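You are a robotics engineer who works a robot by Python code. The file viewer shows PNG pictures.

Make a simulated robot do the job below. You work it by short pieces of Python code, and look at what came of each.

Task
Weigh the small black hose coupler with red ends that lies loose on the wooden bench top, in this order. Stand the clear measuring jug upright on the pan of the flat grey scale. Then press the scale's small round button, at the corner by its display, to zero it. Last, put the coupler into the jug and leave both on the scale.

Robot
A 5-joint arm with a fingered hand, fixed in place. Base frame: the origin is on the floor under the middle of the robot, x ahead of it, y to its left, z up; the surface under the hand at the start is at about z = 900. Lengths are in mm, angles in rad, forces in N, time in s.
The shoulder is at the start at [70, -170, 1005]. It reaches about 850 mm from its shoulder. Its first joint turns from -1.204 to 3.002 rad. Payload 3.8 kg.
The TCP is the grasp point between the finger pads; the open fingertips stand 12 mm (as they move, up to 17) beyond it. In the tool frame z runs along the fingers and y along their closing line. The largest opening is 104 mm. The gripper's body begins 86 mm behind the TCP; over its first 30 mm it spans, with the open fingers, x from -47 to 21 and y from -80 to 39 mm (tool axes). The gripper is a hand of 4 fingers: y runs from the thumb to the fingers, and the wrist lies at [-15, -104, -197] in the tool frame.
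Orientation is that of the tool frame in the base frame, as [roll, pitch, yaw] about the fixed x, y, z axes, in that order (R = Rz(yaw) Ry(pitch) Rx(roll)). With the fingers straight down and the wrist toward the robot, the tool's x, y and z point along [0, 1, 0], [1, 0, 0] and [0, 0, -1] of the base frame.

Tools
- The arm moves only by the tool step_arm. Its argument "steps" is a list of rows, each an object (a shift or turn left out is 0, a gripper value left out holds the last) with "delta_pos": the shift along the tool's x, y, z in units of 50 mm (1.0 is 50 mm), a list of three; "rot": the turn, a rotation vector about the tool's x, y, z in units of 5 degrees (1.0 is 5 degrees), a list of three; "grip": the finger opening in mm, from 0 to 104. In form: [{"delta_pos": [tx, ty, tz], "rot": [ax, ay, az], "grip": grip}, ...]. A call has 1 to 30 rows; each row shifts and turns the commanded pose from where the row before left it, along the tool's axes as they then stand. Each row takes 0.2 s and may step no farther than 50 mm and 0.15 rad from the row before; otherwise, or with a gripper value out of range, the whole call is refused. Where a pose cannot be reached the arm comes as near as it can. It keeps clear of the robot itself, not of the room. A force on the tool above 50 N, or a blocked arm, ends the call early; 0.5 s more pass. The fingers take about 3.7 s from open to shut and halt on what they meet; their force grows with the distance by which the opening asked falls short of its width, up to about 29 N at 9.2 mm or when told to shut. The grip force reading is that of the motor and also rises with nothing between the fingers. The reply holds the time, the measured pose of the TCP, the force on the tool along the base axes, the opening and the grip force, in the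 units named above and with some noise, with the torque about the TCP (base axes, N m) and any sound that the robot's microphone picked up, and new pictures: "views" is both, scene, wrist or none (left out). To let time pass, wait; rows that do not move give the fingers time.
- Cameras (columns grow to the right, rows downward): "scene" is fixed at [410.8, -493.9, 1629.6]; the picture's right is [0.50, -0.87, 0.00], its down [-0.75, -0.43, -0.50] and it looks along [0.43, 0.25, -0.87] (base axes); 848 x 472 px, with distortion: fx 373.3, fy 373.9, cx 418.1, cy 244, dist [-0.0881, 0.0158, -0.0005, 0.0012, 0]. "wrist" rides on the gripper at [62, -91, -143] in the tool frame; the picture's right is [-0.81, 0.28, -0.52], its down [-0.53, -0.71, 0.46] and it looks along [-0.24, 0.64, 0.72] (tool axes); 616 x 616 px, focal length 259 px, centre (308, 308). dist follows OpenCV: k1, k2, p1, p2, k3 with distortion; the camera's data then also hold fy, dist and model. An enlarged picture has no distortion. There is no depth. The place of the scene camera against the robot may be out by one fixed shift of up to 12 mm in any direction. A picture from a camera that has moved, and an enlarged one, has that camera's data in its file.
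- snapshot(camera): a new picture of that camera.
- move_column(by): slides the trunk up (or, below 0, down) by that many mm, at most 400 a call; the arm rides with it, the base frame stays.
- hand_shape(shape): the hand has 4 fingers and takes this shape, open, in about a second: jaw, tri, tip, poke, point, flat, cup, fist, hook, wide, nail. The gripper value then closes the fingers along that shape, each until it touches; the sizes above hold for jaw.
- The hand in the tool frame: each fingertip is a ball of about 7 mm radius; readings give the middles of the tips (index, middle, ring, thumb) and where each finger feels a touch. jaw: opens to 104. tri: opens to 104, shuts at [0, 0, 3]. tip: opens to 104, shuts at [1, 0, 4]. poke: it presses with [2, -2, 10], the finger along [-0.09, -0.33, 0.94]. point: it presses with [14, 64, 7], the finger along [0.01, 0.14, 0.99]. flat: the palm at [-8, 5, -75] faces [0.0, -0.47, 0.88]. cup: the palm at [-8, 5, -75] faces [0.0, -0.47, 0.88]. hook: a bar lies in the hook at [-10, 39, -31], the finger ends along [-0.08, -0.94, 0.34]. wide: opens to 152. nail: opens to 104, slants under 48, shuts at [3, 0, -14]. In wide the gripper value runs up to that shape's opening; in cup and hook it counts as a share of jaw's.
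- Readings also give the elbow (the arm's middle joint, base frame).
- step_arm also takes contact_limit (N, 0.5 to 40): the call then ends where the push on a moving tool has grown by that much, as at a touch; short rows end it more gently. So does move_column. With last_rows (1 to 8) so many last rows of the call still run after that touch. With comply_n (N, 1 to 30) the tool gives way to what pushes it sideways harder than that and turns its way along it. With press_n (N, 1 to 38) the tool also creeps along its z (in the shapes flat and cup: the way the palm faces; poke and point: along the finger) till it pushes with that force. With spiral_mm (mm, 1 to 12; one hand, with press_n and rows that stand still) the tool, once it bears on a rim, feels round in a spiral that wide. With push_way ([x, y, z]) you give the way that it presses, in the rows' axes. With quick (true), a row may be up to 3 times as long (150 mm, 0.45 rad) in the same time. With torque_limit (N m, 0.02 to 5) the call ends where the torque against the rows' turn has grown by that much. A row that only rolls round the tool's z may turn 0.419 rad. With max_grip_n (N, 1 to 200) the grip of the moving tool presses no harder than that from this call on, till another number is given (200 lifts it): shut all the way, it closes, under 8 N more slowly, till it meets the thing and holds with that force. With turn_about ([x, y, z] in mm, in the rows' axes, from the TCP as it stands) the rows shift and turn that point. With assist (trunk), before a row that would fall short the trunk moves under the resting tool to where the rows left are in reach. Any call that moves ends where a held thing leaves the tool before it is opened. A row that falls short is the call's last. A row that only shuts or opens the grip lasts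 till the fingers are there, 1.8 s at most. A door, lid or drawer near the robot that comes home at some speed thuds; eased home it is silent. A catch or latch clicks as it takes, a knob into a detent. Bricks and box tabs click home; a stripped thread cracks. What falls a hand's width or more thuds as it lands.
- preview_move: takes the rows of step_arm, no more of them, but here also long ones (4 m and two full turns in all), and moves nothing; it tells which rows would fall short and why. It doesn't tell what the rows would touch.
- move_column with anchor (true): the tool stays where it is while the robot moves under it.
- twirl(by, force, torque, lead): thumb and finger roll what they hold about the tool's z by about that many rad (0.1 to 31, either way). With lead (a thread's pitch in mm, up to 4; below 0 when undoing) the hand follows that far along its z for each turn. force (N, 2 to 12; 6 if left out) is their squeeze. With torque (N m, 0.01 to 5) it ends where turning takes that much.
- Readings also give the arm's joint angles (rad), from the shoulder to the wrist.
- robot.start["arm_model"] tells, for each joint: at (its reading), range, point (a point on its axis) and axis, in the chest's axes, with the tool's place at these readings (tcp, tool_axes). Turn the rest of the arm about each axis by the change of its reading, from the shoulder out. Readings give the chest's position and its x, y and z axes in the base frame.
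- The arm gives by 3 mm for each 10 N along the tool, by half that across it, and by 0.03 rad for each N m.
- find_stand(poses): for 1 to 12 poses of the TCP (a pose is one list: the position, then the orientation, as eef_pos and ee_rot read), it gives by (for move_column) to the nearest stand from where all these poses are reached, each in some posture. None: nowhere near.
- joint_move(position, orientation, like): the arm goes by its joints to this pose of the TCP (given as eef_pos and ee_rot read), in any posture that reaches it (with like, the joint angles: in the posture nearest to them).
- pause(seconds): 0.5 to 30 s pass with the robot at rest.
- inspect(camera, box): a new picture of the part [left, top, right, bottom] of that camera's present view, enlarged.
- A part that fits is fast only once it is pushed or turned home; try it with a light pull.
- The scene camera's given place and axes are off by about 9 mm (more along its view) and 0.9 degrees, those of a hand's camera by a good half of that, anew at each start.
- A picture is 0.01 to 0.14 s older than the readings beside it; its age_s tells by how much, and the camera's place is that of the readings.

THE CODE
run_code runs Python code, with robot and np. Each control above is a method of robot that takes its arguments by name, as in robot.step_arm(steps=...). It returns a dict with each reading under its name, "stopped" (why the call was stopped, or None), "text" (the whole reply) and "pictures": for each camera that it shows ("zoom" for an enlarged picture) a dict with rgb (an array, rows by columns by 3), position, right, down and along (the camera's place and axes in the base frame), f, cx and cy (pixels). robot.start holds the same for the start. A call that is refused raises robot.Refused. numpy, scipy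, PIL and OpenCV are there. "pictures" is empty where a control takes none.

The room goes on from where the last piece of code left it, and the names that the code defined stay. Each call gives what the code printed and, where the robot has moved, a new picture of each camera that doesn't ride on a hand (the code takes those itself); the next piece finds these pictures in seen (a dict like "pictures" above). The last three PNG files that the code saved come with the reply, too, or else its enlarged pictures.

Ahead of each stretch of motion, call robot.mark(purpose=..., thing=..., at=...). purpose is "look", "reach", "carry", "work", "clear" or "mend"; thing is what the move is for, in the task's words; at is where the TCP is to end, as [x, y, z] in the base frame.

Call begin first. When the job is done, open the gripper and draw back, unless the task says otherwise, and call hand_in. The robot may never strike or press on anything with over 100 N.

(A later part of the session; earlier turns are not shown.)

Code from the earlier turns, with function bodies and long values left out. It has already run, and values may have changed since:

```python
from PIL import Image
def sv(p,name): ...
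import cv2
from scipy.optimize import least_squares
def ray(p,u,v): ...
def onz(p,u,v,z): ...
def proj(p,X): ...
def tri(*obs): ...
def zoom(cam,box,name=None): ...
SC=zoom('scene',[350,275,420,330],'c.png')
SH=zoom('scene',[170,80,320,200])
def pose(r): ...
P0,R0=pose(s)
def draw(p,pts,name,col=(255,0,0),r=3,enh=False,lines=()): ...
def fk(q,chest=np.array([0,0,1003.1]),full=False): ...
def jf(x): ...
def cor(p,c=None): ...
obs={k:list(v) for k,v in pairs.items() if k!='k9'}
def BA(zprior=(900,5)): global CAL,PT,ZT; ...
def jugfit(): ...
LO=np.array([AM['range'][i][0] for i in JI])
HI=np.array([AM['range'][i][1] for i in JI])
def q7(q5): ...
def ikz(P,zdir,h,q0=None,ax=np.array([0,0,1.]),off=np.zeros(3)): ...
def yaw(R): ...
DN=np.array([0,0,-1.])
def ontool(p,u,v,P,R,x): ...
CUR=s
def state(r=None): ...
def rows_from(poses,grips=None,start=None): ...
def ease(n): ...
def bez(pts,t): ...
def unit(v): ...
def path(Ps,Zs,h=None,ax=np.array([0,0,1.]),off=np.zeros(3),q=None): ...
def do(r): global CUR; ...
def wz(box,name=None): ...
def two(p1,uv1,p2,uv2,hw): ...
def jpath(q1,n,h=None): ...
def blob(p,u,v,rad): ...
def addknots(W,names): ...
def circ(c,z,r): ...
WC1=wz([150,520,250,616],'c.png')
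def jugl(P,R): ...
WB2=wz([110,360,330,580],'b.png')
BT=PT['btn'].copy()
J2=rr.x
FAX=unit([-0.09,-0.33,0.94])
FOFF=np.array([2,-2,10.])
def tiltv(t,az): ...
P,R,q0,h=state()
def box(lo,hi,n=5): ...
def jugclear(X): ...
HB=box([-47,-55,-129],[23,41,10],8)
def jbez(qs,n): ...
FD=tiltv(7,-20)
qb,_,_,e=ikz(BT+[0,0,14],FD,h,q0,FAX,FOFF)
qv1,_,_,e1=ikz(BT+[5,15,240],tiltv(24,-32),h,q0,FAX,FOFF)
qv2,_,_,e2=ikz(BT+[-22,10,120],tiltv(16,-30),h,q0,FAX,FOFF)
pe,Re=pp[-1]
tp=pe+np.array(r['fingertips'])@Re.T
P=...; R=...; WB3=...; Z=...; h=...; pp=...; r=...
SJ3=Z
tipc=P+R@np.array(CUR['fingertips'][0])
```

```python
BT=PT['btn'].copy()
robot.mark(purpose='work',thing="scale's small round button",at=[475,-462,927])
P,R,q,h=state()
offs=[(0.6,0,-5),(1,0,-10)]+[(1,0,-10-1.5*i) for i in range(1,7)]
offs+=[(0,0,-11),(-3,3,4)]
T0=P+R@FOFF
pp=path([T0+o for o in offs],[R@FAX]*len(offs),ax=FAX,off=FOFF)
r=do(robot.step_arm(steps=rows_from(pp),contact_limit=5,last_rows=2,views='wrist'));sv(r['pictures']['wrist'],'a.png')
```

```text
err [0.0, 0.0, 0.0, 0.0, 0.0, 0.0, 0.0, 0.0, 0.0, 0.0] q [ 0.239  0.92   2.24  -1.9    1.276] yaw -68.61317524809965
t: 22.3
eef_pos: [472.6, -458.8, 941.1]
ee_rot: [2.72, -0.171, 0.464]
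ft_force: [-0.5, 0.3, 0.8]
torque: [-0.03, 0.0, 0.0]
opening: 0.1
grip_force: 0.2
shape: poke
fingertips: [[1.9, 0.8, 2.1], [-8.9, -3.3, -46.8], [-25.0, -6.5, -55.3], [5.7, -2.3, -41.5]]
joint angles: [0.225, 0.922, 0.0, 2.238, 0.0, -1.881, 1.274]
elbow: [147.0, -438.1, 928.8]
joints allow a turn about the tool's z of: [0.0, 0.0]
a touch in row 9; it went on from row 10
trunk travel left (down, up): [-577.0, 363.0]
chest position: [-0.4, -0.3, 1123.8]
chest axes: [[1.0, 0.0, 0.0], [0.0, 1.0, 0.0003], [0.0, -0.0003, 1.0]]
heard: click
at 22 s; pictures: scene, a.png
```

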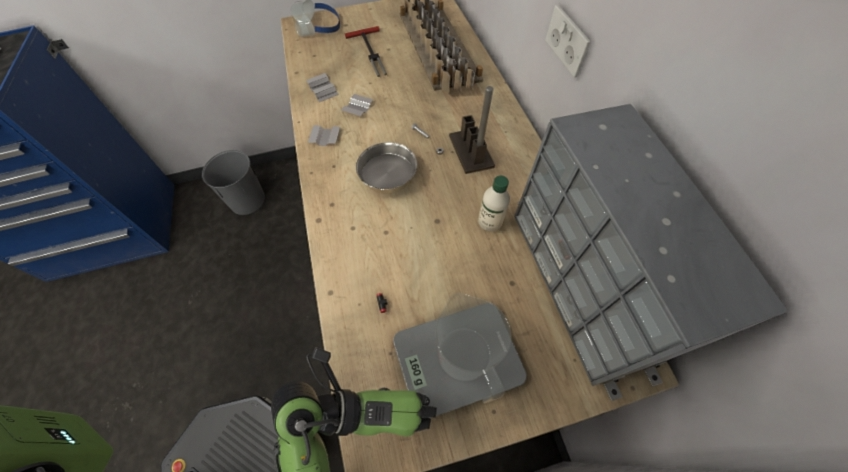

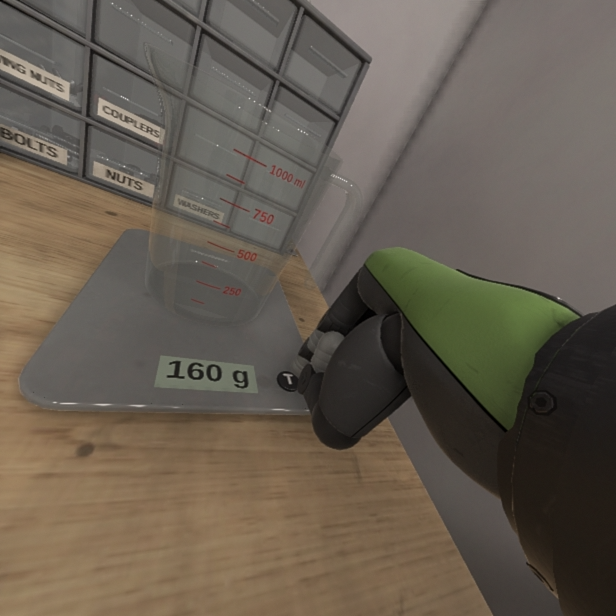

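```python
r=do(robot.pause(seconds=1.5))
_=wz([130,300,330,440],'a.png')
```

```text
t: 23.8
eef_pos: [472.7, -458.9, 941.0]
ee_rot: [2.72, -0.171, 0.464]
ft_force: [-0.7, -0.6, 0.4]
mean force: [-0.11, 0.03, -0.06]
torque: [0.01, -0.01, -0.03]
opening: 0.1
grip_force: 0.0
shape: poke
fingertips: [[1.9, 0.8, 2.1], [-8.9, -3.3, -46.8], [-25.0, -6.5, -55.3], [5.7, -2.3, -41.5]]
joint angles: [0.225, 0.922, 0.0, 2.238, 0.0, -1.881, 1.274]
elbow: [147.0, -438.1, 928.8]
trunk travel left (down, up): [-577.0, 363.0]
chest position: [-0.4, -0.3, 1123.8]
chest axes: [[1.0, 0.0, 0.0], [0.0, 1.0, 0.0003], [0.0, -0.0003, 1.0]]
at 24 s; pictures: scene, a.png
```

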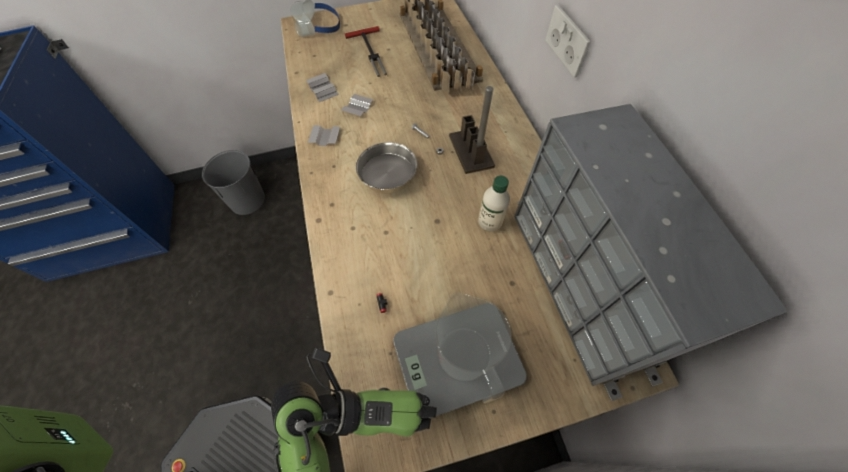

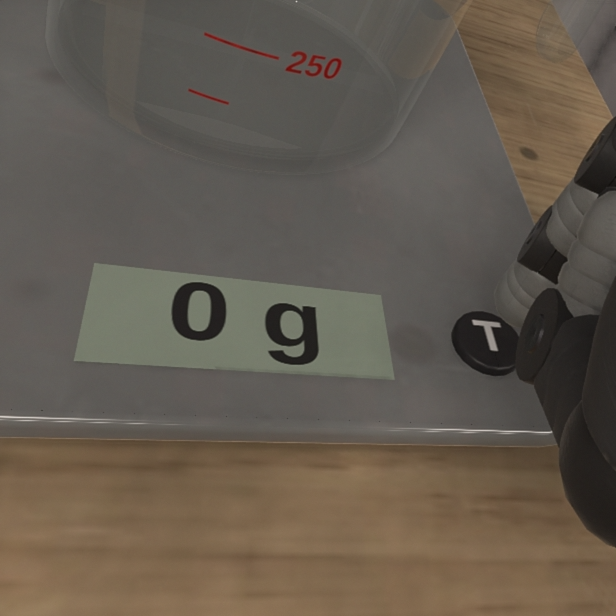

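```python
cs=[((370,222),(262,490)),((437,206),(390,374)),((442,235),(408,432)),((375,251),(283,554))]
CB=np.array([tri((cor(SC),*a),(cor(WC1),*b))[0] for a,b in cs]);print(CB,[tri((cor(SC),*a),(cor(WC1),*b))[1] for a,b in cs])
c=cor(SC)
e1,e2=onz(c,379,168,ZT+8),onz(c,413,315,ZT+8);print(e1,e2,np.linalg.norm(e1-e2),np.degrees(np.arctan2(*(e1-e2)[[1,0]])),'dia',np.linalg.norm(onz(c,358,205,ZT+8)-onz(c,414,194,ZT+8)))
print('end in wrist',onz(cor(WC1),248,314,ZT+8))
ZS=np.mean([PT[k][2] for k in('d1','d2','d3','d4')])
CC=(e1+e2)/2
def ikyaw(P,yw,pitch,h,q0):
    def f(q):
        p,R=fk(q7(q),np.array([0,0,h]))
        return np.concatenate([p-P,[3*(yaw(R)-yw),200*(R[2,1]-np.sin(np.radians(pitch)))]])
    r=least_squares(f,np.clip(q0,LO+1e-4,HI-1e-4),bounds=(LO,HI));p,R=fk(q7(r.x),np.array([0,0,h]));return r.x,p,R,np.linalg.norm(r.fun)
for hh in(1124,1160,1190):
    for yw in(-36,-40,-45):
        q,p,R_,e=ikyaw(np.array([CC[0],CC[1],917]),yw,0,hh,np.array([.5,.3,1.8,-1.8,.5]));print(hh,yw,q,e,'x-axis',R_[:,0],fk(q7(q),np.array([0,0,hh]),True)[2][3])
    for z in (1085,1020,965):
        q,p,R_,e=ikz(np.array([*J2,z]),DN,hh,np.array([1.,.6,1.3,-1.9,.4]),unit([0,np.sin(.2),np.cos(.2)]),np.array([-10,14,-3.]));print('  ins',z,q,round(e,1),yaw(R_))
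```

```text
[[ 599.67  -283.758  915.033]
 [ 611.2   -295.965  915.568]
 [ 605.868 -300.834  914.995]
 [ 594.271 -288.862  915.049]] [[0.5, 0.5], [0.1, 0.1], [0.0, 0.0], [0.3, 0.3]]
[ 614.464 -276.573  908.779] [ 587.086 -303.78   908.779] 38.5970098401493 44.82126540316853 dia 13.749842773853251
end in wrist [ 614.054 -276.102  908.779]
1124 -36 [ 0.719  0.294  1.805 -1.926  0.536] 2.664171462815697e-13 x-axis [0.585 0.805 0.102] [ 306.227 -267.871  899.034]
1124 -40 [ 0.707  0.299  1.821 -1.923  0.625] 4.284426196323302e-13 x-axis [0.635 0.757 0.152] [ 303.075 -269.661  896.55 ]
1124 -45 [ 0.686  0.307  1.846 -1.914  0.74 ] 2.757882711941697e-13 x-axis [0.69 0.69 0.22] [ 297.921 -272.023  892.417]
  ins 1085 [ 1.391  0.565  1.024 -2.007  0.21 ] 12.8 -42.932072802955624
  ins 1020 [ 1.187  0.571  1.17  -2.007  0.471] 6.3 -55.47595574664133
  ins 965 [ 1.054  0.568  1.221 -1.985  0.665] 0.0 -64.2994419226762
1160 -36 [ 0.64   0.291  1.794 -1.838  0.56 ] 2.0465799294677212e-13 x-axis [0.585 0.805 0.103] [ 287.794 -267.04   916.811]
1160 -40 [ 0.627  0.297  1.809 -1.834  0.65 ] 2.3438884899891165e-13 x-axis [0.635 0.757 0.154] [ 284.303 -268.847  914.451]
1160 -45 [ 0.605  0.304  1.834 -1.823  0.767] 2.8502119196054693e-13 x-axis [0.689 0.689 0.223] [ 278.544 -271.263  910.514]
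  ins 1085 [ 1.272  0.569  1.114 -2.007  0.357] 10.2 -50.08510817789514
  ins 1020 [ 1.095  0.571  1.217 -2.005  0.612] 0.0 -62.0453886855702
  ins 965 [ 0.983  0.561  1.218 -1.94   0.755] 0.0 -67.94793623092973
1190 -36 [ 0.578  0.288  1.775 -1.759  0.58 ] 3.3107318606400786e-12 x-axis [0.584 0.804 0.107] [ 272.577 -266.093  933.637]
1190 -40 [ 0.564  0.294  1.791 -1.754  0.671] 7.060429166465585e-13 x-axis [0.635 0.756 0.159] [ 268.772 -267.916  931.362]
1190 -45 [ 0.542  0.302  1.815 -1.741  0.789] 4.3712863951897526e-13 x-axis [0.688 0.688 0.229] [ 262.462 -270.384  927.567]
  ins 1085 [ 1.185  0.571  1.171 -2.007  0.475] 6.1 -55.65985958306316
  ins 1020 [ 1.031  0.566  1.221 -1.972  0.694] 0.0 -65.50163003829113
  ins 965 [ 0.929  0.554  1.206 -1.895  0.819] 0.0 -70.34321241482074
at 24 s; pictures: none, as the robot has not moved
```

```python
P,R,q0,h=state()
h2=h+90
qc,pc,Rc,e=ikyaw(np.array([CC[0],CC[1],917]),-35,0,h2,np.array([.5,.3,1.8,-1.8,.5]))
GC=np.array([CC[0],CC[1],917])+2*Rc[:,0]+1*Rc[:,1];ZC=Rc[:,2]
qp,_,Rp,e=ikz(GC+[0,0,45],ZC,h2,qc);print(GC,qp,e,yaw(Rp))
qv,_,_,e=ikz(np.array([480,-330,1020.]),tiltv(14,-35),h2,(q0+qp)/2);print(qv,e)
cl=[]
for t in ease(12):
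    p,r_,pts=fk(q7(bez([q0,qv,qp],t)),np.array([0,0,h2]),True);cl.append(jugclear(p+HB@r_.T));print(p,round(yaw(r_)),round(cl[-1]),pts[3])
if min(cl)>12:
    robot.mark(purpose='clear',thing="scale's small round button",at=[473,-459,1031])
    r=do(robot.move_column(by=90))
    robot.mark(purpose='reach',thing='small black hose coupler',at=[float(x) for x in GC])
    pp=jbez([qv,qp],11);rows=rows_from(pp);pv=robot.preview_move(steps=rows)['text'];print(pv)
    if pv.startswith('every'):
        r=do(robot.step_arm(steps=rows))
        r=do(robot.hand_shape(shape='jaw'))
        WC2=wz([190,270,400,500],'a.png');Z=zoom('scene',[290,230,460,370],'b.png')
```

```text
[ 602.736 -289.12   917.199] [ 0.627  0.287  1.78  -1.812  0.552] 6.301824630403356e-12 -35.3096404220689
[ 0.381  0.536  2.369 -2.007  0.66 ] 4.713579868609716
[ 472.542 -455.078 1030.024] -67 21 [ 146.374 -437.371 1017.482]
[ 474.    -443.347 1026.065] -64 20 [ 151.945 -429.26  1009.019]
[ 477.352 -426.072 1020.463] -60 23 [ 161.333 -415.919  996.873]
[ 483.834 -405.774 1014.067] -56 31 [ 174.45  -397.901  983.499]
[ 494.634 -384.666 1007.336] -51 42 [ 190.803 -376.328  971.44 ]
[ 510.223 -364.185 1000.3  ] -47 46 [ 209.369 -352.86   962.684]
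[ 529.809 -345.023  992.78 ] -43 45 [ 228.666 -329.448  958.182]
[ 551.283 -327.531  984.725] -40 50 [ 247.01  -307.979  957.702]
[ 571.746 -312.207  976.546] -38 53 [ 262.828 -289.991  960.046]
[ 588.364 -299.95   969.223] -36 60 [ 274.895 -276.554  963.504]
[ 599.062 -291.924  964.065] -36 66 [ 282.411 -268.294  966.391]
[ 602.736 -289.12   962.199] -35 68 [ 284.958 -265.512  967.499]
t: 25.4
eef_pos: [473.2, -460.2, 1031.8]
ee_rot: [2.72, -0.17, 0.463]
ft_force: [-0.1, -0.2, -0.6]
torque: [0.02, 0.03, -0.02]
opening: 0.1
grip_force: 0.0
shape: poke
fingertips: [[1.9, 0.8, 2.1], [-8.9, -3.3, -46.8], [-25.0, -6.5, -55.3], [5.7, -2.3, -41.5]]
joint angles: [0.225, 0.92, 0.0, 2.238, 0.0, -1.881, 1.272]
elbow: [144.2, -438.5, 1021.0]
trunk travel left (down, up): [-667.0, 273.0]
chest position: [-0.3, 0.2, 1214.3]
chest axes: [[1.0, 0.0, -0.0002], [0.0, 1.0, 0.0005], [0.0002, -0.0005, 1.0]]
every row is in reach
fingertips at the last pose, as now bent (base frame): [[604.0, -287.0, 961.0], [590.0, -297.0, 1009.0], [578.0, -309.0, 1016.0], [600.0, -285.0, 1005.0]]
t: 28.1
eef_pos: [602.0, -288.0, 964.0]
ee_rot: [3.14, -0.105, 0.955]
ft_force: [0.2, 0.0, 1.5]
torque: [0.01, 0.0, 0.02]
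opening: 0.1
grip_force: 0.0
shape: poke
fingertips: [[1.9, 0.8, 2.1], [-8.9, -3.3, -46.8], [-25.0, -6.5, -55.3], [5.7, -2.3, -41.5]]
joint angles: [0.623, 0.284, 0.0, 1.791, 0.0, -1.813, 0.555]
elbow: [284.0, -266.0, 964.1]
joints allow a turn about the tool's z of: [0.0, 0.0]
trunk travel left (down, up): [-667.0, 273.0]
chest position: [-0.6, 0.5, 1214.3]
chest axes: [[1.0, 0.0, 0.0001], [0.0, 1.0, 0.0002], [-0.0001, -0.0002, 1.0]]
t: 29.0
eef_pos: [602.0, -288.0, 963.8]
ee_rot: [3.14, -0.105, 0.955]
ft_force: [0.1, -0.1, 0.2]
torque: [-0.02, 0.0, -0.01]
opening: 94.0
grip_force: 0.0
shape: jaw
fingertips: [[5.6, 53.9, 3.7], [-11.4, 52.3, 4.3], [-26.5, 50.4, 1.9], [-0.4, -56.6, 1.8]]
joint angles: [0.623, 0.284, 0.0, 1.791, 0.0, -1.813, 0.555]
elbow: [284.0, -266.0, 964.1]
trunk travel left (down, up): [-667.0, 273.0]
chest position: [-0.4, 0.5, 1214.3]
chest axes: [[1.0, 0.0, -0.0001], [0.0, 1.0, 0.0002], [0.0001, -0.0002, 1.0]]
at 29 s; pictures: scene, a.png, b.png
```

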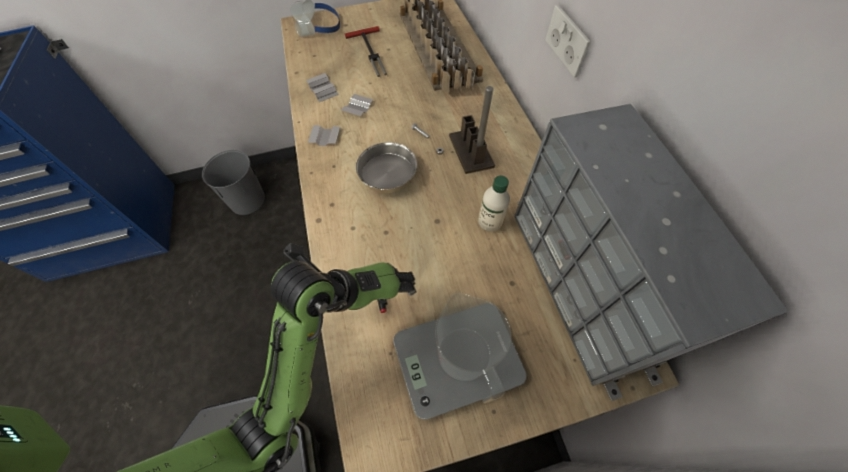

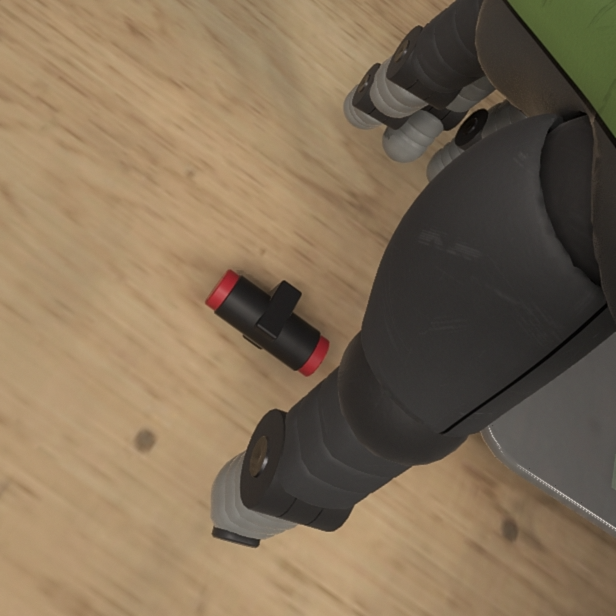

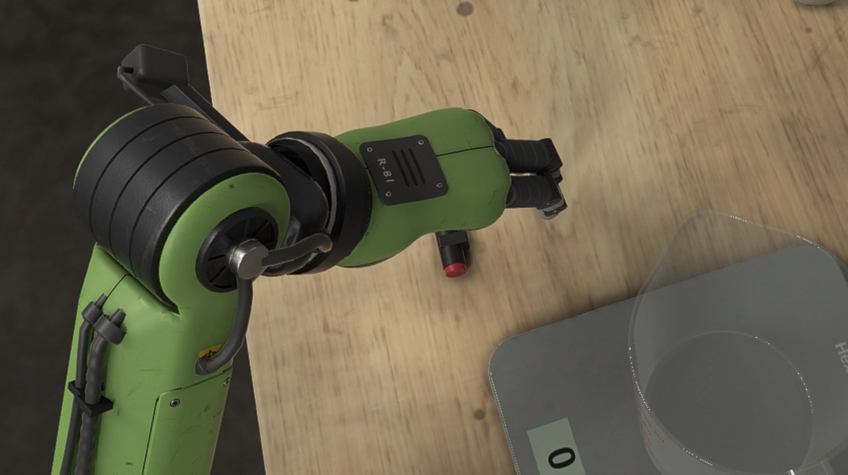

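```python
SHA=Z;SHA_pose=pose(CUR)
c=cor(WC2);a,b=onz(c,221,288,ZT+7.5),onz(c,316,357,ZT+7.5);print(a,b,(a+b)/2,CC)
C2=(a+b)/2*0.65+CC*0.35
if np.linalg.norm((a+b)/2-CC)<5:
    P,R,q,h=state()
    GC=np.array([C2[0],C2[1],919])+2*Rc[:,0]+1*Rc[:,1];GC[2]=919
    n=10
    pp=path([P+(GC-P)*t for t in np.arange(1,n+1)/n],[ZC]*n)
    r=do(robot.step_arm(steps=rows_from(pp,[36]*n),contact_limit=3))
    P,R,q,h=state();print(GC,P+np.array(r['fingertips'])@R.T)
    WC3=wz([230,300,370,440],'a.png')
```

```text
[ 613.245 -275.478  908.279] [ 587.104 -301.719  908.279] [ 600.174 -288.599  908.279] [ 600.775 -290.177  908.779]
err [0.0, 0.0, 0.0, 0.0, 0.0, 0.0, 0.0, 0.0, 0.0, 0.0] q [ 0.541  0.28   1.749 -1.694  0.564] yaw -34.485307998119985
t: 31.6
eef_pos: [603.2, -287.8, 917.4]
ee_rot: [-3.138, -0.101, 0.966]
ft_force: [0.0, -0.4, -0.3]
torque: [0.0, 0.0, -0.01]
opening: 36.4
grip_force: 0.0
shape: jaw
fingertips: [[6.2, 24.1, 4.4], [-11.0, 24.9, 4.1], [-26.8, 25.1, 0.1], [0.0, -26.1, 3.3]]
joint angles: [0.541, 0.279, 0.0, 1.747, 0.0, -1.696, 0.567]
elbow: [261.0, -262.6, 949.8]
joints allow a turn about the tool's z of: [0.0, 0.0]
trunk travel left (down, up): [-667.0, 273.0]
chest position: [-0.5, 0.5, 1214.3]
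chest axes: [[1.0, 0.0, 0.0], [0.0, 1.0, 0.0002], [0.0, -0.0002, 1.0]]
[ 602.345 -288.094  919.   ] [[ 626.776 -296.048  913.561]
 [ 617.688 -310.605  912.123]
 [ 608.698 -323.989  914.509]
 [ 581.904 -272.687  914.21 ]]
at 32 s; pictures: scene, a.png
```

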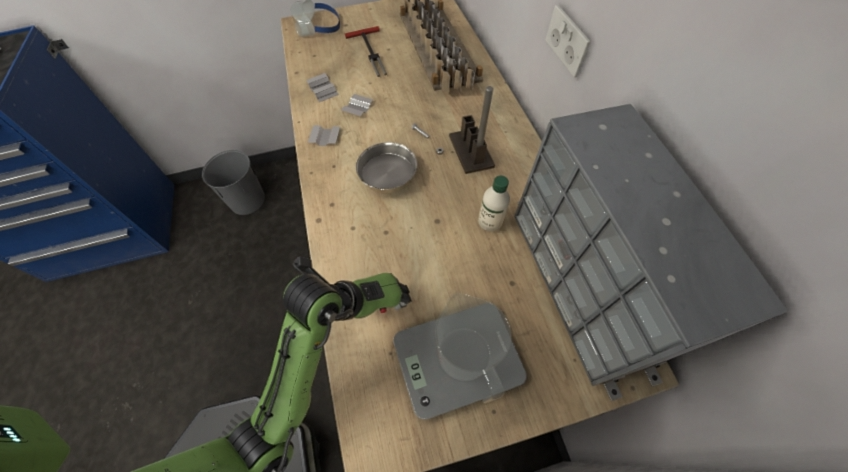

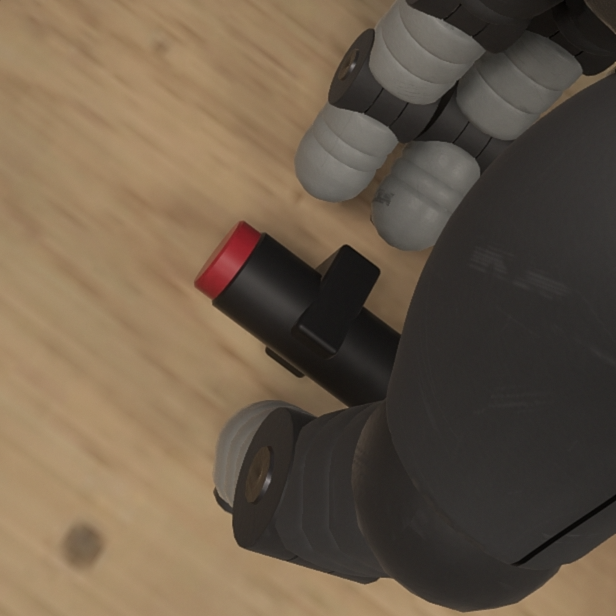

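```python
P,R,q,h=state()
rows=rows_from([(P+[-0.4,0,-2.5],R),(P+[-0.7,0,-4.5],R)],[30,28])
r=do(robot.step_arm(steps=rows,contact_limit=2.5))
r=do(robot.step_arm(steps=[{'grip':4}],max_grip_n=8))
P,R,q,h=state();print(P+np.array(r['fingertips'])@R.T)
WC4=wz([230,300,370,440],'a.png');SHB=zoom('scene',[310,255,430,335],'b.png');SHB_pose=pose(CUR)
```

```text
t: 32.5
eef_pos: [602.2, -287.3, 914.6]
ee_rot: [-3.138, -0.101, 0.966]
ft_force: [0.5, 0.0, 0.1]
torque: [0.01, 0.01, -0.02]
opening: 26.5
grip_force: 0.0
shape: jaw
fingertips: [[5.5, 17.8, 3.2], [-11.0, 21.3, 3.9], [-27.1, 22.0, 0.1], [0.8, -18.3, 1.6]]
joint angles: [0.532, 0.278, 0.0, 1.744, 0.0, -1.684, 0.571]
elbow: [260.5, -265.5, 947.6]
joints allow a turn about the tool's z of: [0.0, 0.0]
trunk travel left (down, up): [-667.0, 273.0]
chest position: [-0.4, 0.5, 1214.3]
chest axes: [[1.0, 0.0, -0.0001], [0.0, 1.0, 0.0002], [0.0001, -0.0002, 1.0]]
t: 33.9
eef_pos: [602.1, -287.5, 914.9]
ee_rot: [-3.138, -0.101, 0.966]
ft_force: [0.6, 0.2, 0.0]
mean force: [-0.03, -0.17, 0.32]
torque: [0.01, -0.04, 0.0]
opening: 12.3
grip_force: 8.0
shape: jaw
fingertips: [[5.9, 12.1, 3.6], [-10.9, 13.7, 3.9], [-27.0, 7.7, -0.7], [-0.4, -13.2, 2.4]]
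touch: [[5.4, 8.3, 5.7], [-7.6, 10.3, 4.4], -, [-0.9, -7.7, 4.4]]
joint angles: [0.532, 0.278, 0.0, 1.744, 0.0, -1.684, 0.569]
elbow: [260.5, -265.5, 947.6]
joints allow a turn about the tool's z of: [0.0, 0.0]
trunk travel left (down, up): [-667.0, 273.0]
chest position: [-0.5, 0.5, 1214.3]
chest axes: [[1.0, 0.0, 0.0], [0.0, 1.0, 0.0002], [0.0, -0.0002, 1.0]]
[[ 615.589 -289.242  911.87 ]
 [ 607.419 -303.875  909.872]
 [ 593.124 -314.033  912.847]
 [ 591.143 -280.122  912.519]]
at 34 s; pictures: scene, a.png, b.png
```

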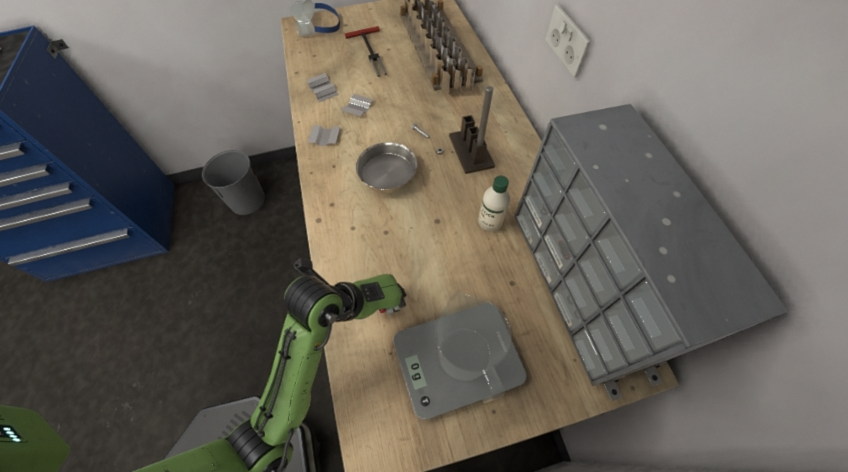

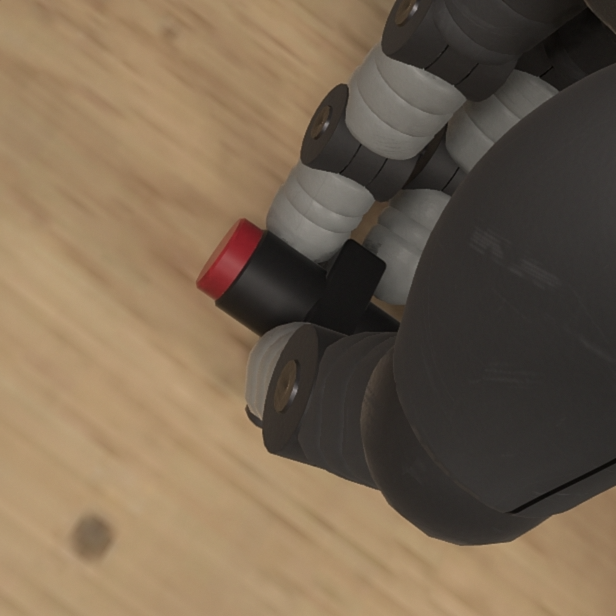

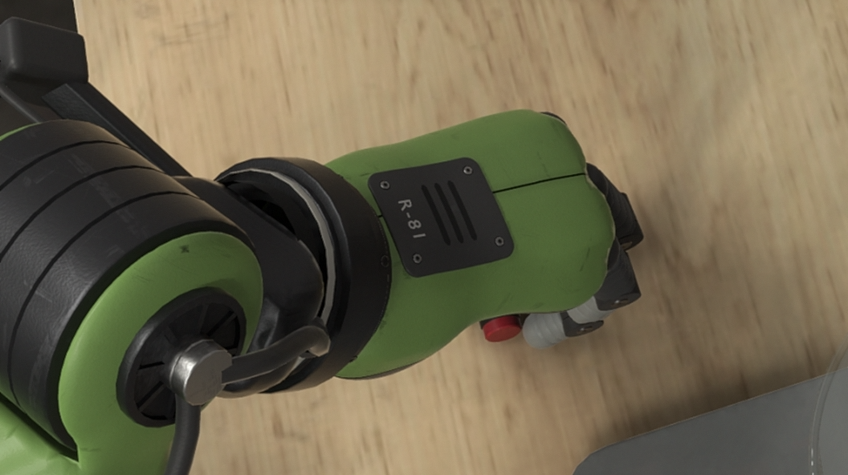

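```python
P,R,q,h=state()
for n,(p,u,v,x) in dict(iDIP=(WC4,322,124,14.6),iPIP=(WC4,407,10,16.6),tIP=(WC4,288,385,10.6),rDIP=(SHB,588,326,-35),rPIP=(SHB,622,299,-37),cend=(WC4,218,257,18)).items(): print(n,ontool(p,u,v,P,R,x))
# jug from the scene picture
c=cor(SJ3)
pr=[(371,95),(380,138),(400,172),(440,200),(490,218),(540,214),(636,70),(620,25),(380,35),(625,140)]
pb=[(470,67),(505,74),(545,108),(562,150),(420,82),(395,112),(388,150)]
rr=least_squares(lambda x:[np.linalg.norm(onz(c,*p,x[2])[:2]-x[:2])-x[3] for p in pr]+[np.linalg.norm(onz(c,*p,ZS+3)[:2]-x[:2])-x[4] for p in pb],[590,-486,1062,59,48]);print(rr.x,rr.fun,ZS)
c=cor(WB2)
pb2=[(325,85),(385,115),(398,130),(416,190),(405,255),(183,220),(195,280)];pr2=[(268,210),(290,255),(320,292),(420,345),(576,12)]
print(least_squares(lambda x:[np.linalg.norm(onz(c,*p,ZS+2)[:2]-x)-48.6 for p in pb2]+[np.linalg.norm(onz(c,*p,ZS+144)[:2]-x)-59 for p in pr2],[595,-486]).x)
def cap(a,b,r1,r2,n=5): return [(*(np.array(a)*(1-t)+np.array(b)*t),r1*(1-t)+r2*t) for t in np.linspace(0,1,n)]
U=np.array([0,.883,.469]);N=np.array([0,-.469,.883])
SP=[]
for x in(-44,-13,18):
    for n_ in(-92.4,-71.4): SP+=cap(np.array([x,0,0])-92*U+n_*N,np.array([x,0,0])-10*U+n_*N,3,3,9)
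for x,dz in((7,0),(-11,-2),(-28.5,-4)):
    SP+=cap((x,21,4+dz),(x,27,-14+dz),7.5,8.5)+cap((x,27,-14+dz),(x*1.03,32,-40+dz),8.5,10)+cap((x*1.03,32,-40+dz),(x*1.08,24,-75),10,11)
SP+=cap((0,-21,3),(1,-21,-19),8.5,11)+cap((1,-21,-19),(2,-24,-50),11,14)+cap((2,-24,-50),(3,-30,-88),15,20)
A=np.array([0,.6,.8]);Bv=np.array([0,.8,-.6])
for a_ in (-141,-160):
    for t in np.linspace(0,2*np.pi,24,endpoint=False): SP.append((*(np.array([-15+40*np.cos(t),0,0])+a_*A+(35+40*np.sin(t))*Bv),1))
SP.append((62,-88,-146,24))
SP+=cap((16,-3,7),(-20,3,7),7,7)
SP=np.array(SP)
def drawh(p,P,R,name):
    im=np.ascontiguousarray(np.asarray(p['rgb']).astype(np.uint8)).copy();c=cor(p)
    X=P+SP[:,:3]@R.T
    for uv,x,r_ in zip(proj(c,X),X,SP[:,3]):
        d=(x-c['position'])@c['along']
        if d>30: cv2.circle(im,(int(uv[0]),int(uv[1])),int(r_*c['f']/d),(255,0,0),1)
    Image.fromarray(im).save(name)
drawh(SHB,P,R,'a.png');drawh(SH,P0,R0,'b.png')
Wn=robot.snapshot(camera='wrist')['pictures']['wrist'];Wn['tool']=(P,R);drawh(Wn,P,R,'c.png')
def clear_local(ax,off,hz):
    d=SP[:,:3]-off;z=hz-d@ax;rho=np.linalg.norm(d-np.outer(d@ax,ax),axis=1)
    zc=np.clip(z,0,145);ri=47+10*zc/145
    dd=np.where(z<=145,ri-rho,np.hypot(z-145,np.maximum(ri-rho,0)))
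    return dd-SP[:,3]
from scipy.optimize import minimize
def par(x):
    ax=unit([np.sin(x[1]/60),np.sin(x[0]/60),np.cos(x[0]/60)]);off=np.array([x[2],x[3],0]);off=off-ax*(off@ax);return ax,off
BEST={}
for hz in(20,30,40,50,60,70,80):
    b=min((minimize(lambda x:-clear_local(*par(x),hz).min(),[t0,0,-12,14],method='Nelder-Mead',options=dict(initial_simplex=np.array([t0,0,-12,14])+np.vstack([np.zeros(4),4*np.eye(4)]))) for t0 in(5,12,20)),key=lambda r:r.fun)
    BEST[hz]=b.x;print(hz,b.x,-b.fun)
```

```text
iDIP [14.6   19.539 -8.154]
iPIP [ 16.6    27.981 -31.373]
tIP [ 10.6   -26.656 -20.413]
rDIP [-35.     22.486  -8.025]
rPIP [-37.     34.528 -32.035]
cend [18.    -2.492  5.023]
[ 591.356 -485.678 1059.548   59.795   46.689] [-0.319  1.219  1.955  0.03  -0.123 -1.3    0.523  1.23  -1.278 -1.936
 -0.571 -0.079  0.008  1.067 -0.049  0.133 -0.51 ] 918.9751015585952
[ 588.842 -485.448]
20 [14.43   6.253 -4.366 17.004] 2.069802390304403
30 [ 11.759   0.001 -12.998  14.09 ] 3.305345966950334
40 [ 10.967   0.822 -11.844  13.756] 4.617160587255256
50 [ 10.967   0.822 -11.844  13.756] 5.30681575966905
60 [ 10.006  -0.765 -14.081  12.647] 6.184571311455489
70 [ 6.801  3.13  -6.628  7.423] 8.819969674744641
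80 [  9.261   0.184 -11.175   9.747] 11.229125162654917
at 34 s; pictures: a.png, b.png, c.png
```

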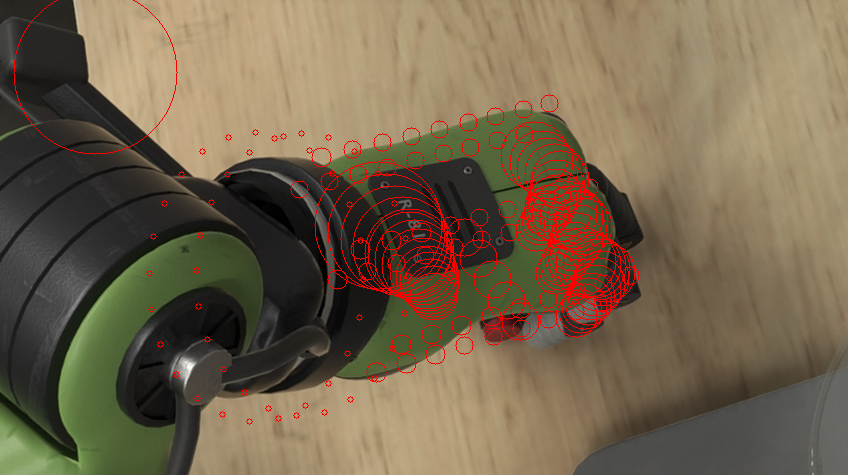

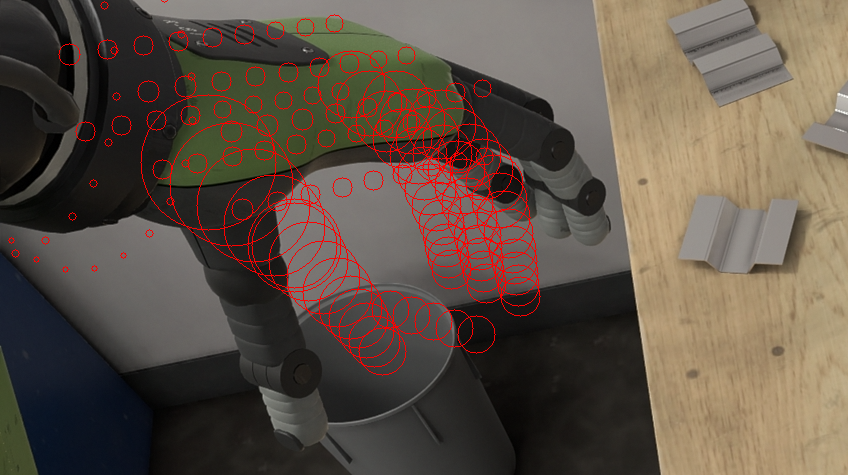

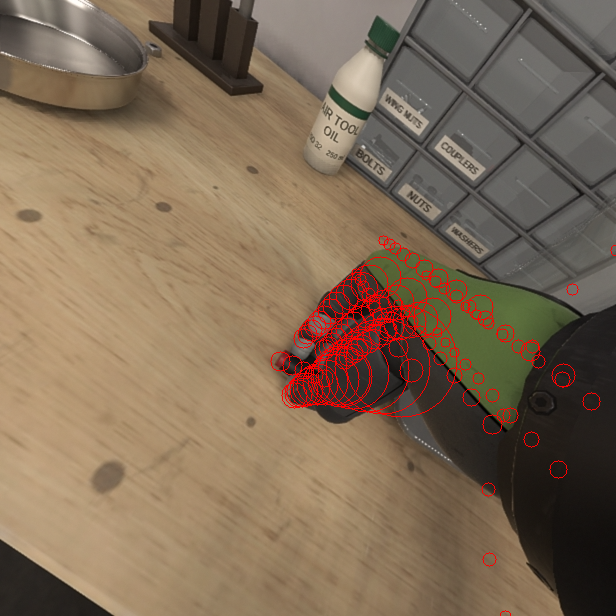

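```python
SP=[]
for x in(-40,-13,15):
    for n_ in(-89,-75): SP+=cap(np.array([x,0,0])-90*U+n_*N,np.array([x,0,0])-13*U+n_*N,7,7,9)
for x,dy,dz in((7,0,0),(-11,4,-1),(-28.5,2,-4)):
    SP+=cap((x,19,4+dz),(x,25+dy,-10+dz),7.5,8.5)+cap((x,25+dy,-10+dz),(x*1.03,33+dy,-34+dz),8.5,10)+cap((x*1.03,33+dy,-34+dz),(x*1.08,24,-75),10,11)
SP+=cap((0,-20,3),(1,-31,-20),8.5,11)+cap((1,-31,-20),(2,-32,-52),11,14)+cap((2,-32,-52),(3,-32,-88),15,20)
for a_ in (-141,-160):
    for t in np.linspace(0,2*np.pi,24,endpoint=False): SP.append((*(np.array([-15+37*np.cos(t),0,0])+a_*A+(35+37*np.sin(t))*Bv),1))
SP.append((62,-88,-146,24));SP+=cap((16,-3,6),(-20,3,7),7,7);SP=np.array(SP)
for hz in(20,30,40,50):
    b=min((minimize(lambda x:-clear_local(*par([x[0],0,x[1],x[2]]),hz).min(),[t0,-12,14],method='Nelder-Mead',options=dict(initial_simplex=np.array([t0,-12,14])+np.vstack([np.zeros(3),4*np.eye(3)]))) for t0 in(5,12,20)),key=lambda r:r.fun)
    BEST[hz]=np.array([b.x[0],0,b.x[1],b.x[2]]);print(hz,b.x,-b.fun)
J2=np.array([589.8,-485.6])
IAX,IOFF=par(BEST[30])
aa=np.linspace(0,2*np.pi,120,endpoint=False)
SHELL=np.array([[J2[0]+rr_*np.cos(a),J2[1]+rr_*np.sin(a),ZS+z] for z in np.linspace(0,145,30) for a in aa for rr_ in [48+10.5*z/145+16*max(0,1-abs(a-0.85)/0.55)*max(0,(z-115)/30)]])
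from scipy.spatial import cKDTree
KT=cKDTree(SHELL)
def shellclear(p,R_): return (KT.query(p+SP[:,:3]@R_.T)[0]-SP[:,3]).min()-1.3
P,R,q,h=state()
O0=P+R@IOFF;O1=np.array([*J2,ZS+125]);Z0=R@IAX
tt=ease(17)
Ps=[bez([O0,O0+[0,0,120],O0+[0,-40,235],O1+[0,-5,110],O1],t) for t in tt]
Zs=[bez([Z0,Z0,tiltv(14,-35),tiltv(2,-45),DN],t) for t in tt]
pp=path(Ps,Zs,ax=IAX,off=IOFF)
for p,r_ in pp: print(p,round(yaw(r_)),round(shellclear(p,r_),1))
rows=rows_from(pp);print(robot.preview_move(steps=rows)['text'])
```

```text
20 [ 12.133 -12.5     9.929] 0.6390337216827788
30 [  6.491 -12.693   4.859] 3.4898358874650413
40 [  6.393 -12.751   4.781] 4.190230745149371
50 [  6.393 -12.751   4.781] 4.8798905339036125
err [0.0, 0.0, 0.0, 0.0, 0.0, 0.0, 0.8, 7.1, 9.6, 8.3, 3.8, 0.0, 0.0, 0.0, 0.0, 0.0, 0.0] q [ 0.982  0.573  1.295 -1.906  0.629] yaw -60.23791206582034
[ 602.114 -287.521  918.985] -35 79.0
[ 602.163 -287.8    931.053] -35 77.9
[ 602.199 -288.979  950.464] -35 75.5
[ 602.178 -292.142  975.984] -35 70.4
[ 602.071 -298.686 1005.648] -36 68.2
[ 601.86  -309.989 1036.775] -36 59.0
[ 601.497 -326.887 1066.177] -37 51.8
[ 600.784 -349.125 1090.526] -39 42.4
[ 600.124 -375.313 1107.417] -41 38.2
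[ 599.504 -402.782 1115.246] -45 36.3
[ 598.998 -428.349 1113.835] -49 35.1
[ 598.605 -449.142 1104.461] -53 28.3
[ 598.284 -463.458 1089.709] -55 21.5
[ 598.199 -471.435 1073.062] -58 18.3
[ 598.268 -474.591 1058.041] -59 14.8
[ 598.374 -475.168 1047.67 ] -60 11.2
[ 598.421 -475.106 1043.975] -60 10.3
would fall short: row 8, 10 (row 8: joint 4 at its end (1 is at the shoulder); short by 12.0 mm and 0.017 rad; another posture of the arm reaches the last pose; with assist the robot looks for a place from which the rows are in reach)
fingertips at the last pose, as now bent (base frame): [[609.0, -482.0, 1039.0], [595.0, -492.0, 1038.0], [578.0, -496.0, 1043.0], [591.0, -464.0, 1043.0]]
at 34 s; pictures: scene
```

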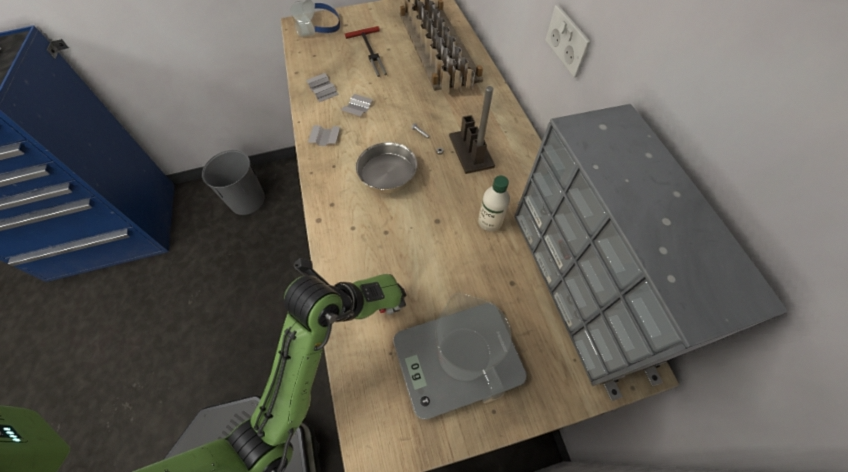

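```python
LO[3]=-1.96
def path2(Ps,Zs,ax,off):
    P,R,q,h=state();out=[];E=[]
    for Pn,Zn in zip(Ps,Zs):
        q,p,r_,e=ikz(Pn,unit(Zn),h,q,ax,off);out.append((p,r_));E.append(round(float(e),1))
    print(E,q);return out
Ps=[bez([O0,O0+[0,0,120],O0+[5,-45,215],O1+[0,0,100],O1],t) for t in tt]
Zs=[bez([Z0,Z0,tiltv(25,-35),tiltv(5,-45),DN],t) for t in tt]
pp=path2(Ps,Zs,IAX,IOFF)
cl=[round(shellclear(p,r_),1) for p,r_ in pp];print(cl)
rows=rows_from(pp);pv=robot.preview_move(steps=rows)['text'];print(pv)
if pv.startswith('every') and min(cl)>9:
    robot.mark(purpose='carry',thing='small black hose coupler',at=[598,-476,950])
    r=do(robot.step_arm(steps=rows,views='wrist'));print(pp[-1][0])
    W4=r['pictures']['wrist']
    draw(cor(W4),[],'a.png',lines=[circ(J2,ZS+143,59),circ(J2,ZS+2,48)])
    W4z=wz([170,220,470,560],'b.png');S4=zoom('scene',[400,280,540,410],'c.png')
```

```text
[0.0, 0.0, 0.0, 0.0, 0.0, 0.0, 0.0, 1.0, 3.9, 5.1, 4.3, 1.7, 0.0, 0.0, 0.0, 0.0, 0.0] [ 0.982  0.573  1.295 -1.906  0.629]
[np.float64(79.0), np.float64(77.9), np.float64(75.7), np.float64(71.0), np.float64(68.6), np.float64(59.3), np.float64(50.0), np.float64(37.2), np.float64(28.1), np.float64(24.4), np.float64(24.8), np.float64(20.6), np.float64(16.4), np.float64(15.9), np.float64(13.5), np.float64(10.9), np.float64(10.3)]
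every row is in reach
fingertips at the last pose, as now bent (base frame): [[609.0, -482.0, 1038.0], [595.0, -492.0, 1038.0], [579.0, -495.0, 1043.0], [591.0, -464.0, 1043.0]]
t: 37.8
eef_pos: [598.3, -474.9, 1043.7]
ee_rot: [-3.04, -0.005, 0.52]
ft_force: [-0.6, 0.1, 0.6]
torque: [0.01, -0.03, -0.01]
opening: 12.3
grip_force: 8.2
shape: jaw
fingertips: [[7.0, 12.7, 3.8], [-10.9, 13.7, 3.9], [-27.0, 7.7, -0.7], [-0.4, -13.2, 2.4]]
touch: [[5.9, 8.2, 6.3], [-8.4, 9.8, 4.1], -, [-1.1, -7.4, 3.7]]
joint angles: [0.974, 0.572, 0.0, 1.307, 0.0, -1.904, 0.634]
elbow: [321.5, -357.4, 1079.9]
joints allow a turn about the tool's z of: [0.0, 0.0]
trunk travel left (down, up): [-667.0, 273.0]
chest position: [-0.4, 0.4, 1214.3]
chest axes: [[1.0, 0.0, -0.0001], [0.0, 1.0, 0.0003], [0.0001, -0.0003, 1.0]]
[ 598.421 -475.106 1043.975]
at 38 s; pictures: scene, a.png, b.png, c.png
```

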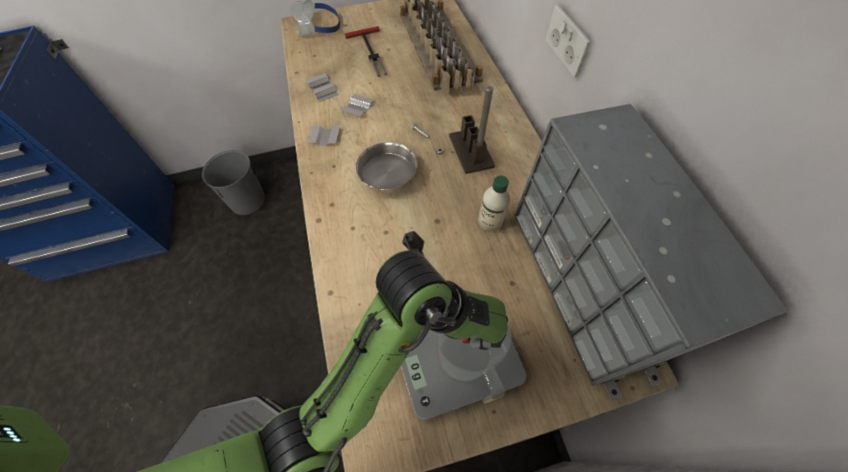

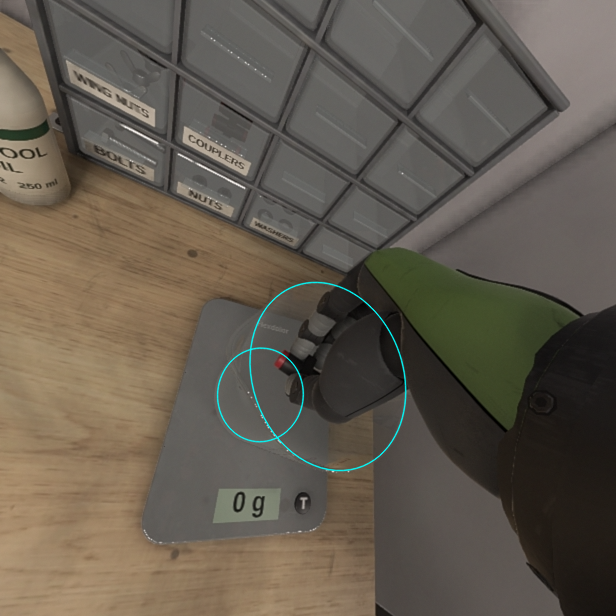

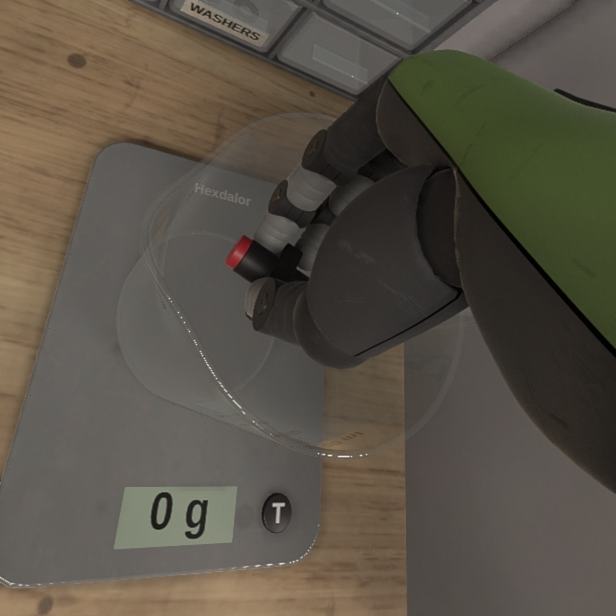

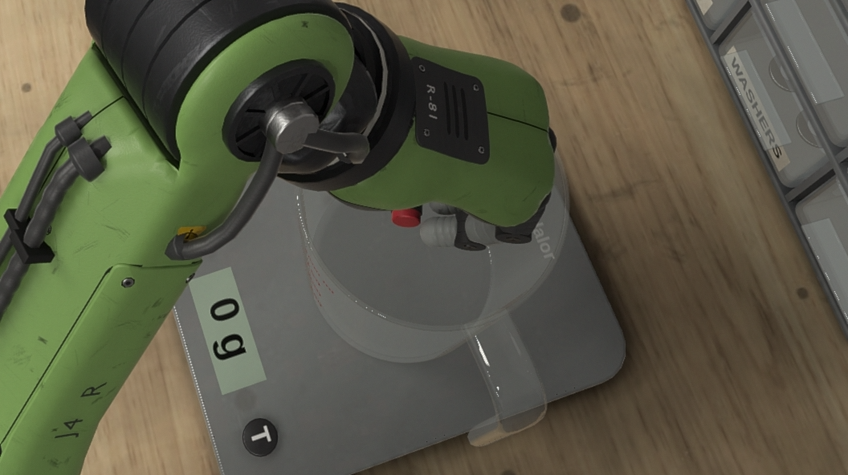

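```python
P,R,q,h=state()
def axdist(p,u,v,P,R):
    o,d=ray(cor(p),u,v);o=R.T@(o-P);d=R.T@d;c0=np.array([-15,0,0])+35*Bv
    t=np.linalg.lstsq(np.stack([d,-A],1),c0-o,rcond=None)[0];X=o+t[0]*d
    return round(t[1],1),round(np.linalg.norm(X-c0-t[1]*A),1),X
for uv in[(462,310),(475,355),(500,400),(530,432),(560,459),(614,496)]: print('w',axdist(W4z,*uv,P,R))
for uv in[(500,497),(515,535),(540,580)]: print('w',axdist(W4,*uv,P,R))
for uv in[(60,230),(100,224),(135,213),(160,225),(183,229),(278,205),(300,187)]: print('s',axdist(SH,*uv,P0,R0))
for uv in[(300,188),(330,193),(350,205),(380,211),(420,203)]: print('s4',axdist(S4,*uv,P,R))
c=cor(W4z)
pr=[(195,346),(220,385),(250,420),(300,447),(350,456),(420,430),(450,385),(461,340),(300,114),(260,122)]
pb=[(200,232),(118,320),(130,370),(270,350),(140,265)]
rr=least_squares(lambda x:[np.linalg.norm(onz(c,*p,x[2])[:2]-x[:2])-59 for p in pr]+[np.linalg.norm(onz(c,*p,ZS+2)[:2]-x[:2])-48.6 for p in pb],[590,-486,1062]);print(rr.x,rr.fun)
```

```text
w (np.float64(-74.9), np.float64(14.0), array([-15.236, -28.15 , -72.485]))
w (np.float64(-86.7), np.float64(20.6), array([-13.601, -40.438, -78.013]))
w (np.float64(-98.5), np.float64(24.5), array([-12.093, -50.532, -85.209]))
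w (np.float64(-106.7), np.float64(25.4), array([-11.664, -56.198, -91.266]))
w (np.float64(-113.0), np.float64(25.6), array([-11.563, -60.12 , -96.154]))
w (np.float64(-121.1), np.float64(24.8), array([ -11.959,  -64.336, -103.137]))
w (np.float64(-123.1), np.float64(23.7), array([ -12.426,  -64.711, -105.348]))
w (np.float64(-129.7), np.float64(27.9), array([ -10.395,  -71.855, -108.194]))
w (np.float64(-136.4), np.float64(31.0), array([  -8.633,  -78.135, -111.958]))
s (np.float64(-141.7), np.float64(30.4), array([ -21.332,  -80.82 , -116.503]))
s (np.float64(-131.6), np.float64(26.8), array([ -20.32 ,  -71.964, -110.515]))
s (np.float64(-122.5), np.float64(22.0), array([ -19.084,  -62.76 , -106.016]))
s (np.float64(-115.3), np.float64(23.6), array([-19.494, -59.741, -99.323]))
s (np.float64(-108.6), np.float64(23.3), array([-19.414, -55.489, -94.163]))
s (np.float64(-80.0), np.float64(10.3), array([-16.599, -28.176, -78.896]))
s (np.float64(-73.6), np.float64(3.5), array([-15.481, -18.977, -77.825]))
s4 (np.float64(-141.9), np.float64(31.2), array([ -42.255,  -69.337, -125.333]))
s4 (np.float64(-121.4), np.float64(28.3), array([ -39.53 ,  -56.141, -109.67 ]))
s4 (np.float64(-105.0), np.float64(29.1), array([-40.282, -46.574, -96.369]))
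s4 (np.float64(-81.8), np.float64(26.3), array([-37.661, -31.723, -78.51 ]))
s4 (np.float64(-53.3), np.float64(16.4), array([-28.816, -11.052, -58.384]))
[ 589.043 -484.264 1062.85 ] [ 0.384 -0.457 -0.228 -1.018 -0.755  0.516  0.271 -0.405 -0.074 -0.323
  0.206  0.423  1.358 -0.513 -1.41 ]
at 38 s; pictures: none, as the robot has not moved
```

```python
keep=[tuple(x) for x in SP if x[3]!=1]
for a_,r_ in((-87,21),(-98,25),(-106,26),(-113,26),(-122,25),(-130,28),(-136,31),(-145,32),(-160,32)):
    for t in np.linspace(0,2*np.pi,32,endpoint=False):
        rx=max(r_,31 if a_>-115 else 28)
        keep.append((*(np.array([-15+rx*np.cos(t),0,0])+a_*A+(35+r_*np.sin(t))*Bv),0.01))
SP=np.array(keep)
for hz in(20,25,30,35,40,50):
    b=min((minimize(lambda x:-clear_local(*par([x[0],0,x[1],x[2]]),hz).min(),[t0,-12,8],method='Nelder-Mead',options=dict(initial_simplex=np.array([t0,-12,8])+np.vstack([np.zeros(3),4*np.eye(3)]))) for t0 in(4,8,12,16)),key=lambda r:r.fun)
    BEST[hz]=np.array([b.x[0],0,b.x[1],b.x[2]]);cc=clear_local(*par(BEST[hz]),hz);print(hz,b.x,-b.fun,[tuple(np.round(SP[i,:3]).astype(int).tolist()) for i in np.argsort(cc)[:6]])
```

```text
20 [ 13.978 -12.536  11.651] -0.07193260420356239 [(-15, -72, -108), (1, -31, -20), (1, -31, -20), (15, 30, -85), (-20, -72, -109), (-40, 30, -85)]
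25 [ 12.516 -12.5    10.283] 0.8379301458891888 [(-40, 30, -85), (-15, -72, -108), (1, -31, -20), (1, -31, -20), (15, 30, -85), (-20, -72, -109)]
30 [ 10.289 -12.5     8.239] 2.0454848100576797 [(-40, 30, -85), (-20, -65, -104), (15, 30, -85), (1, -31, -20), (1, -31, -20), (-15, -65, -104)]
35 [  9.338 -12.5     7.377] 2.768623355536455 [(-40, 30, -85), (1, -31, -20), (1, -31, -20), (-15, -65, -104), (15, 30, -85), (-20, -65, -104)]
40 [  8.37  -12.5     6.506] 3.5042589115479554 [(-21, -60, -96), (15, 30, -85), (1, -31, -20), (1, -31, -20), (-40, 30, -85), (-27, -59, -97)]
50 [  6.393 -12.751   4.781] 4.879885818699655 [(1, -31, -20), (1, -31, -20), (-29, 35, -38), (-29, 35, -38), (2, -32, -52), (15, 30, -85)]
at 38 s; pictures: none, as the robot has not moved
```

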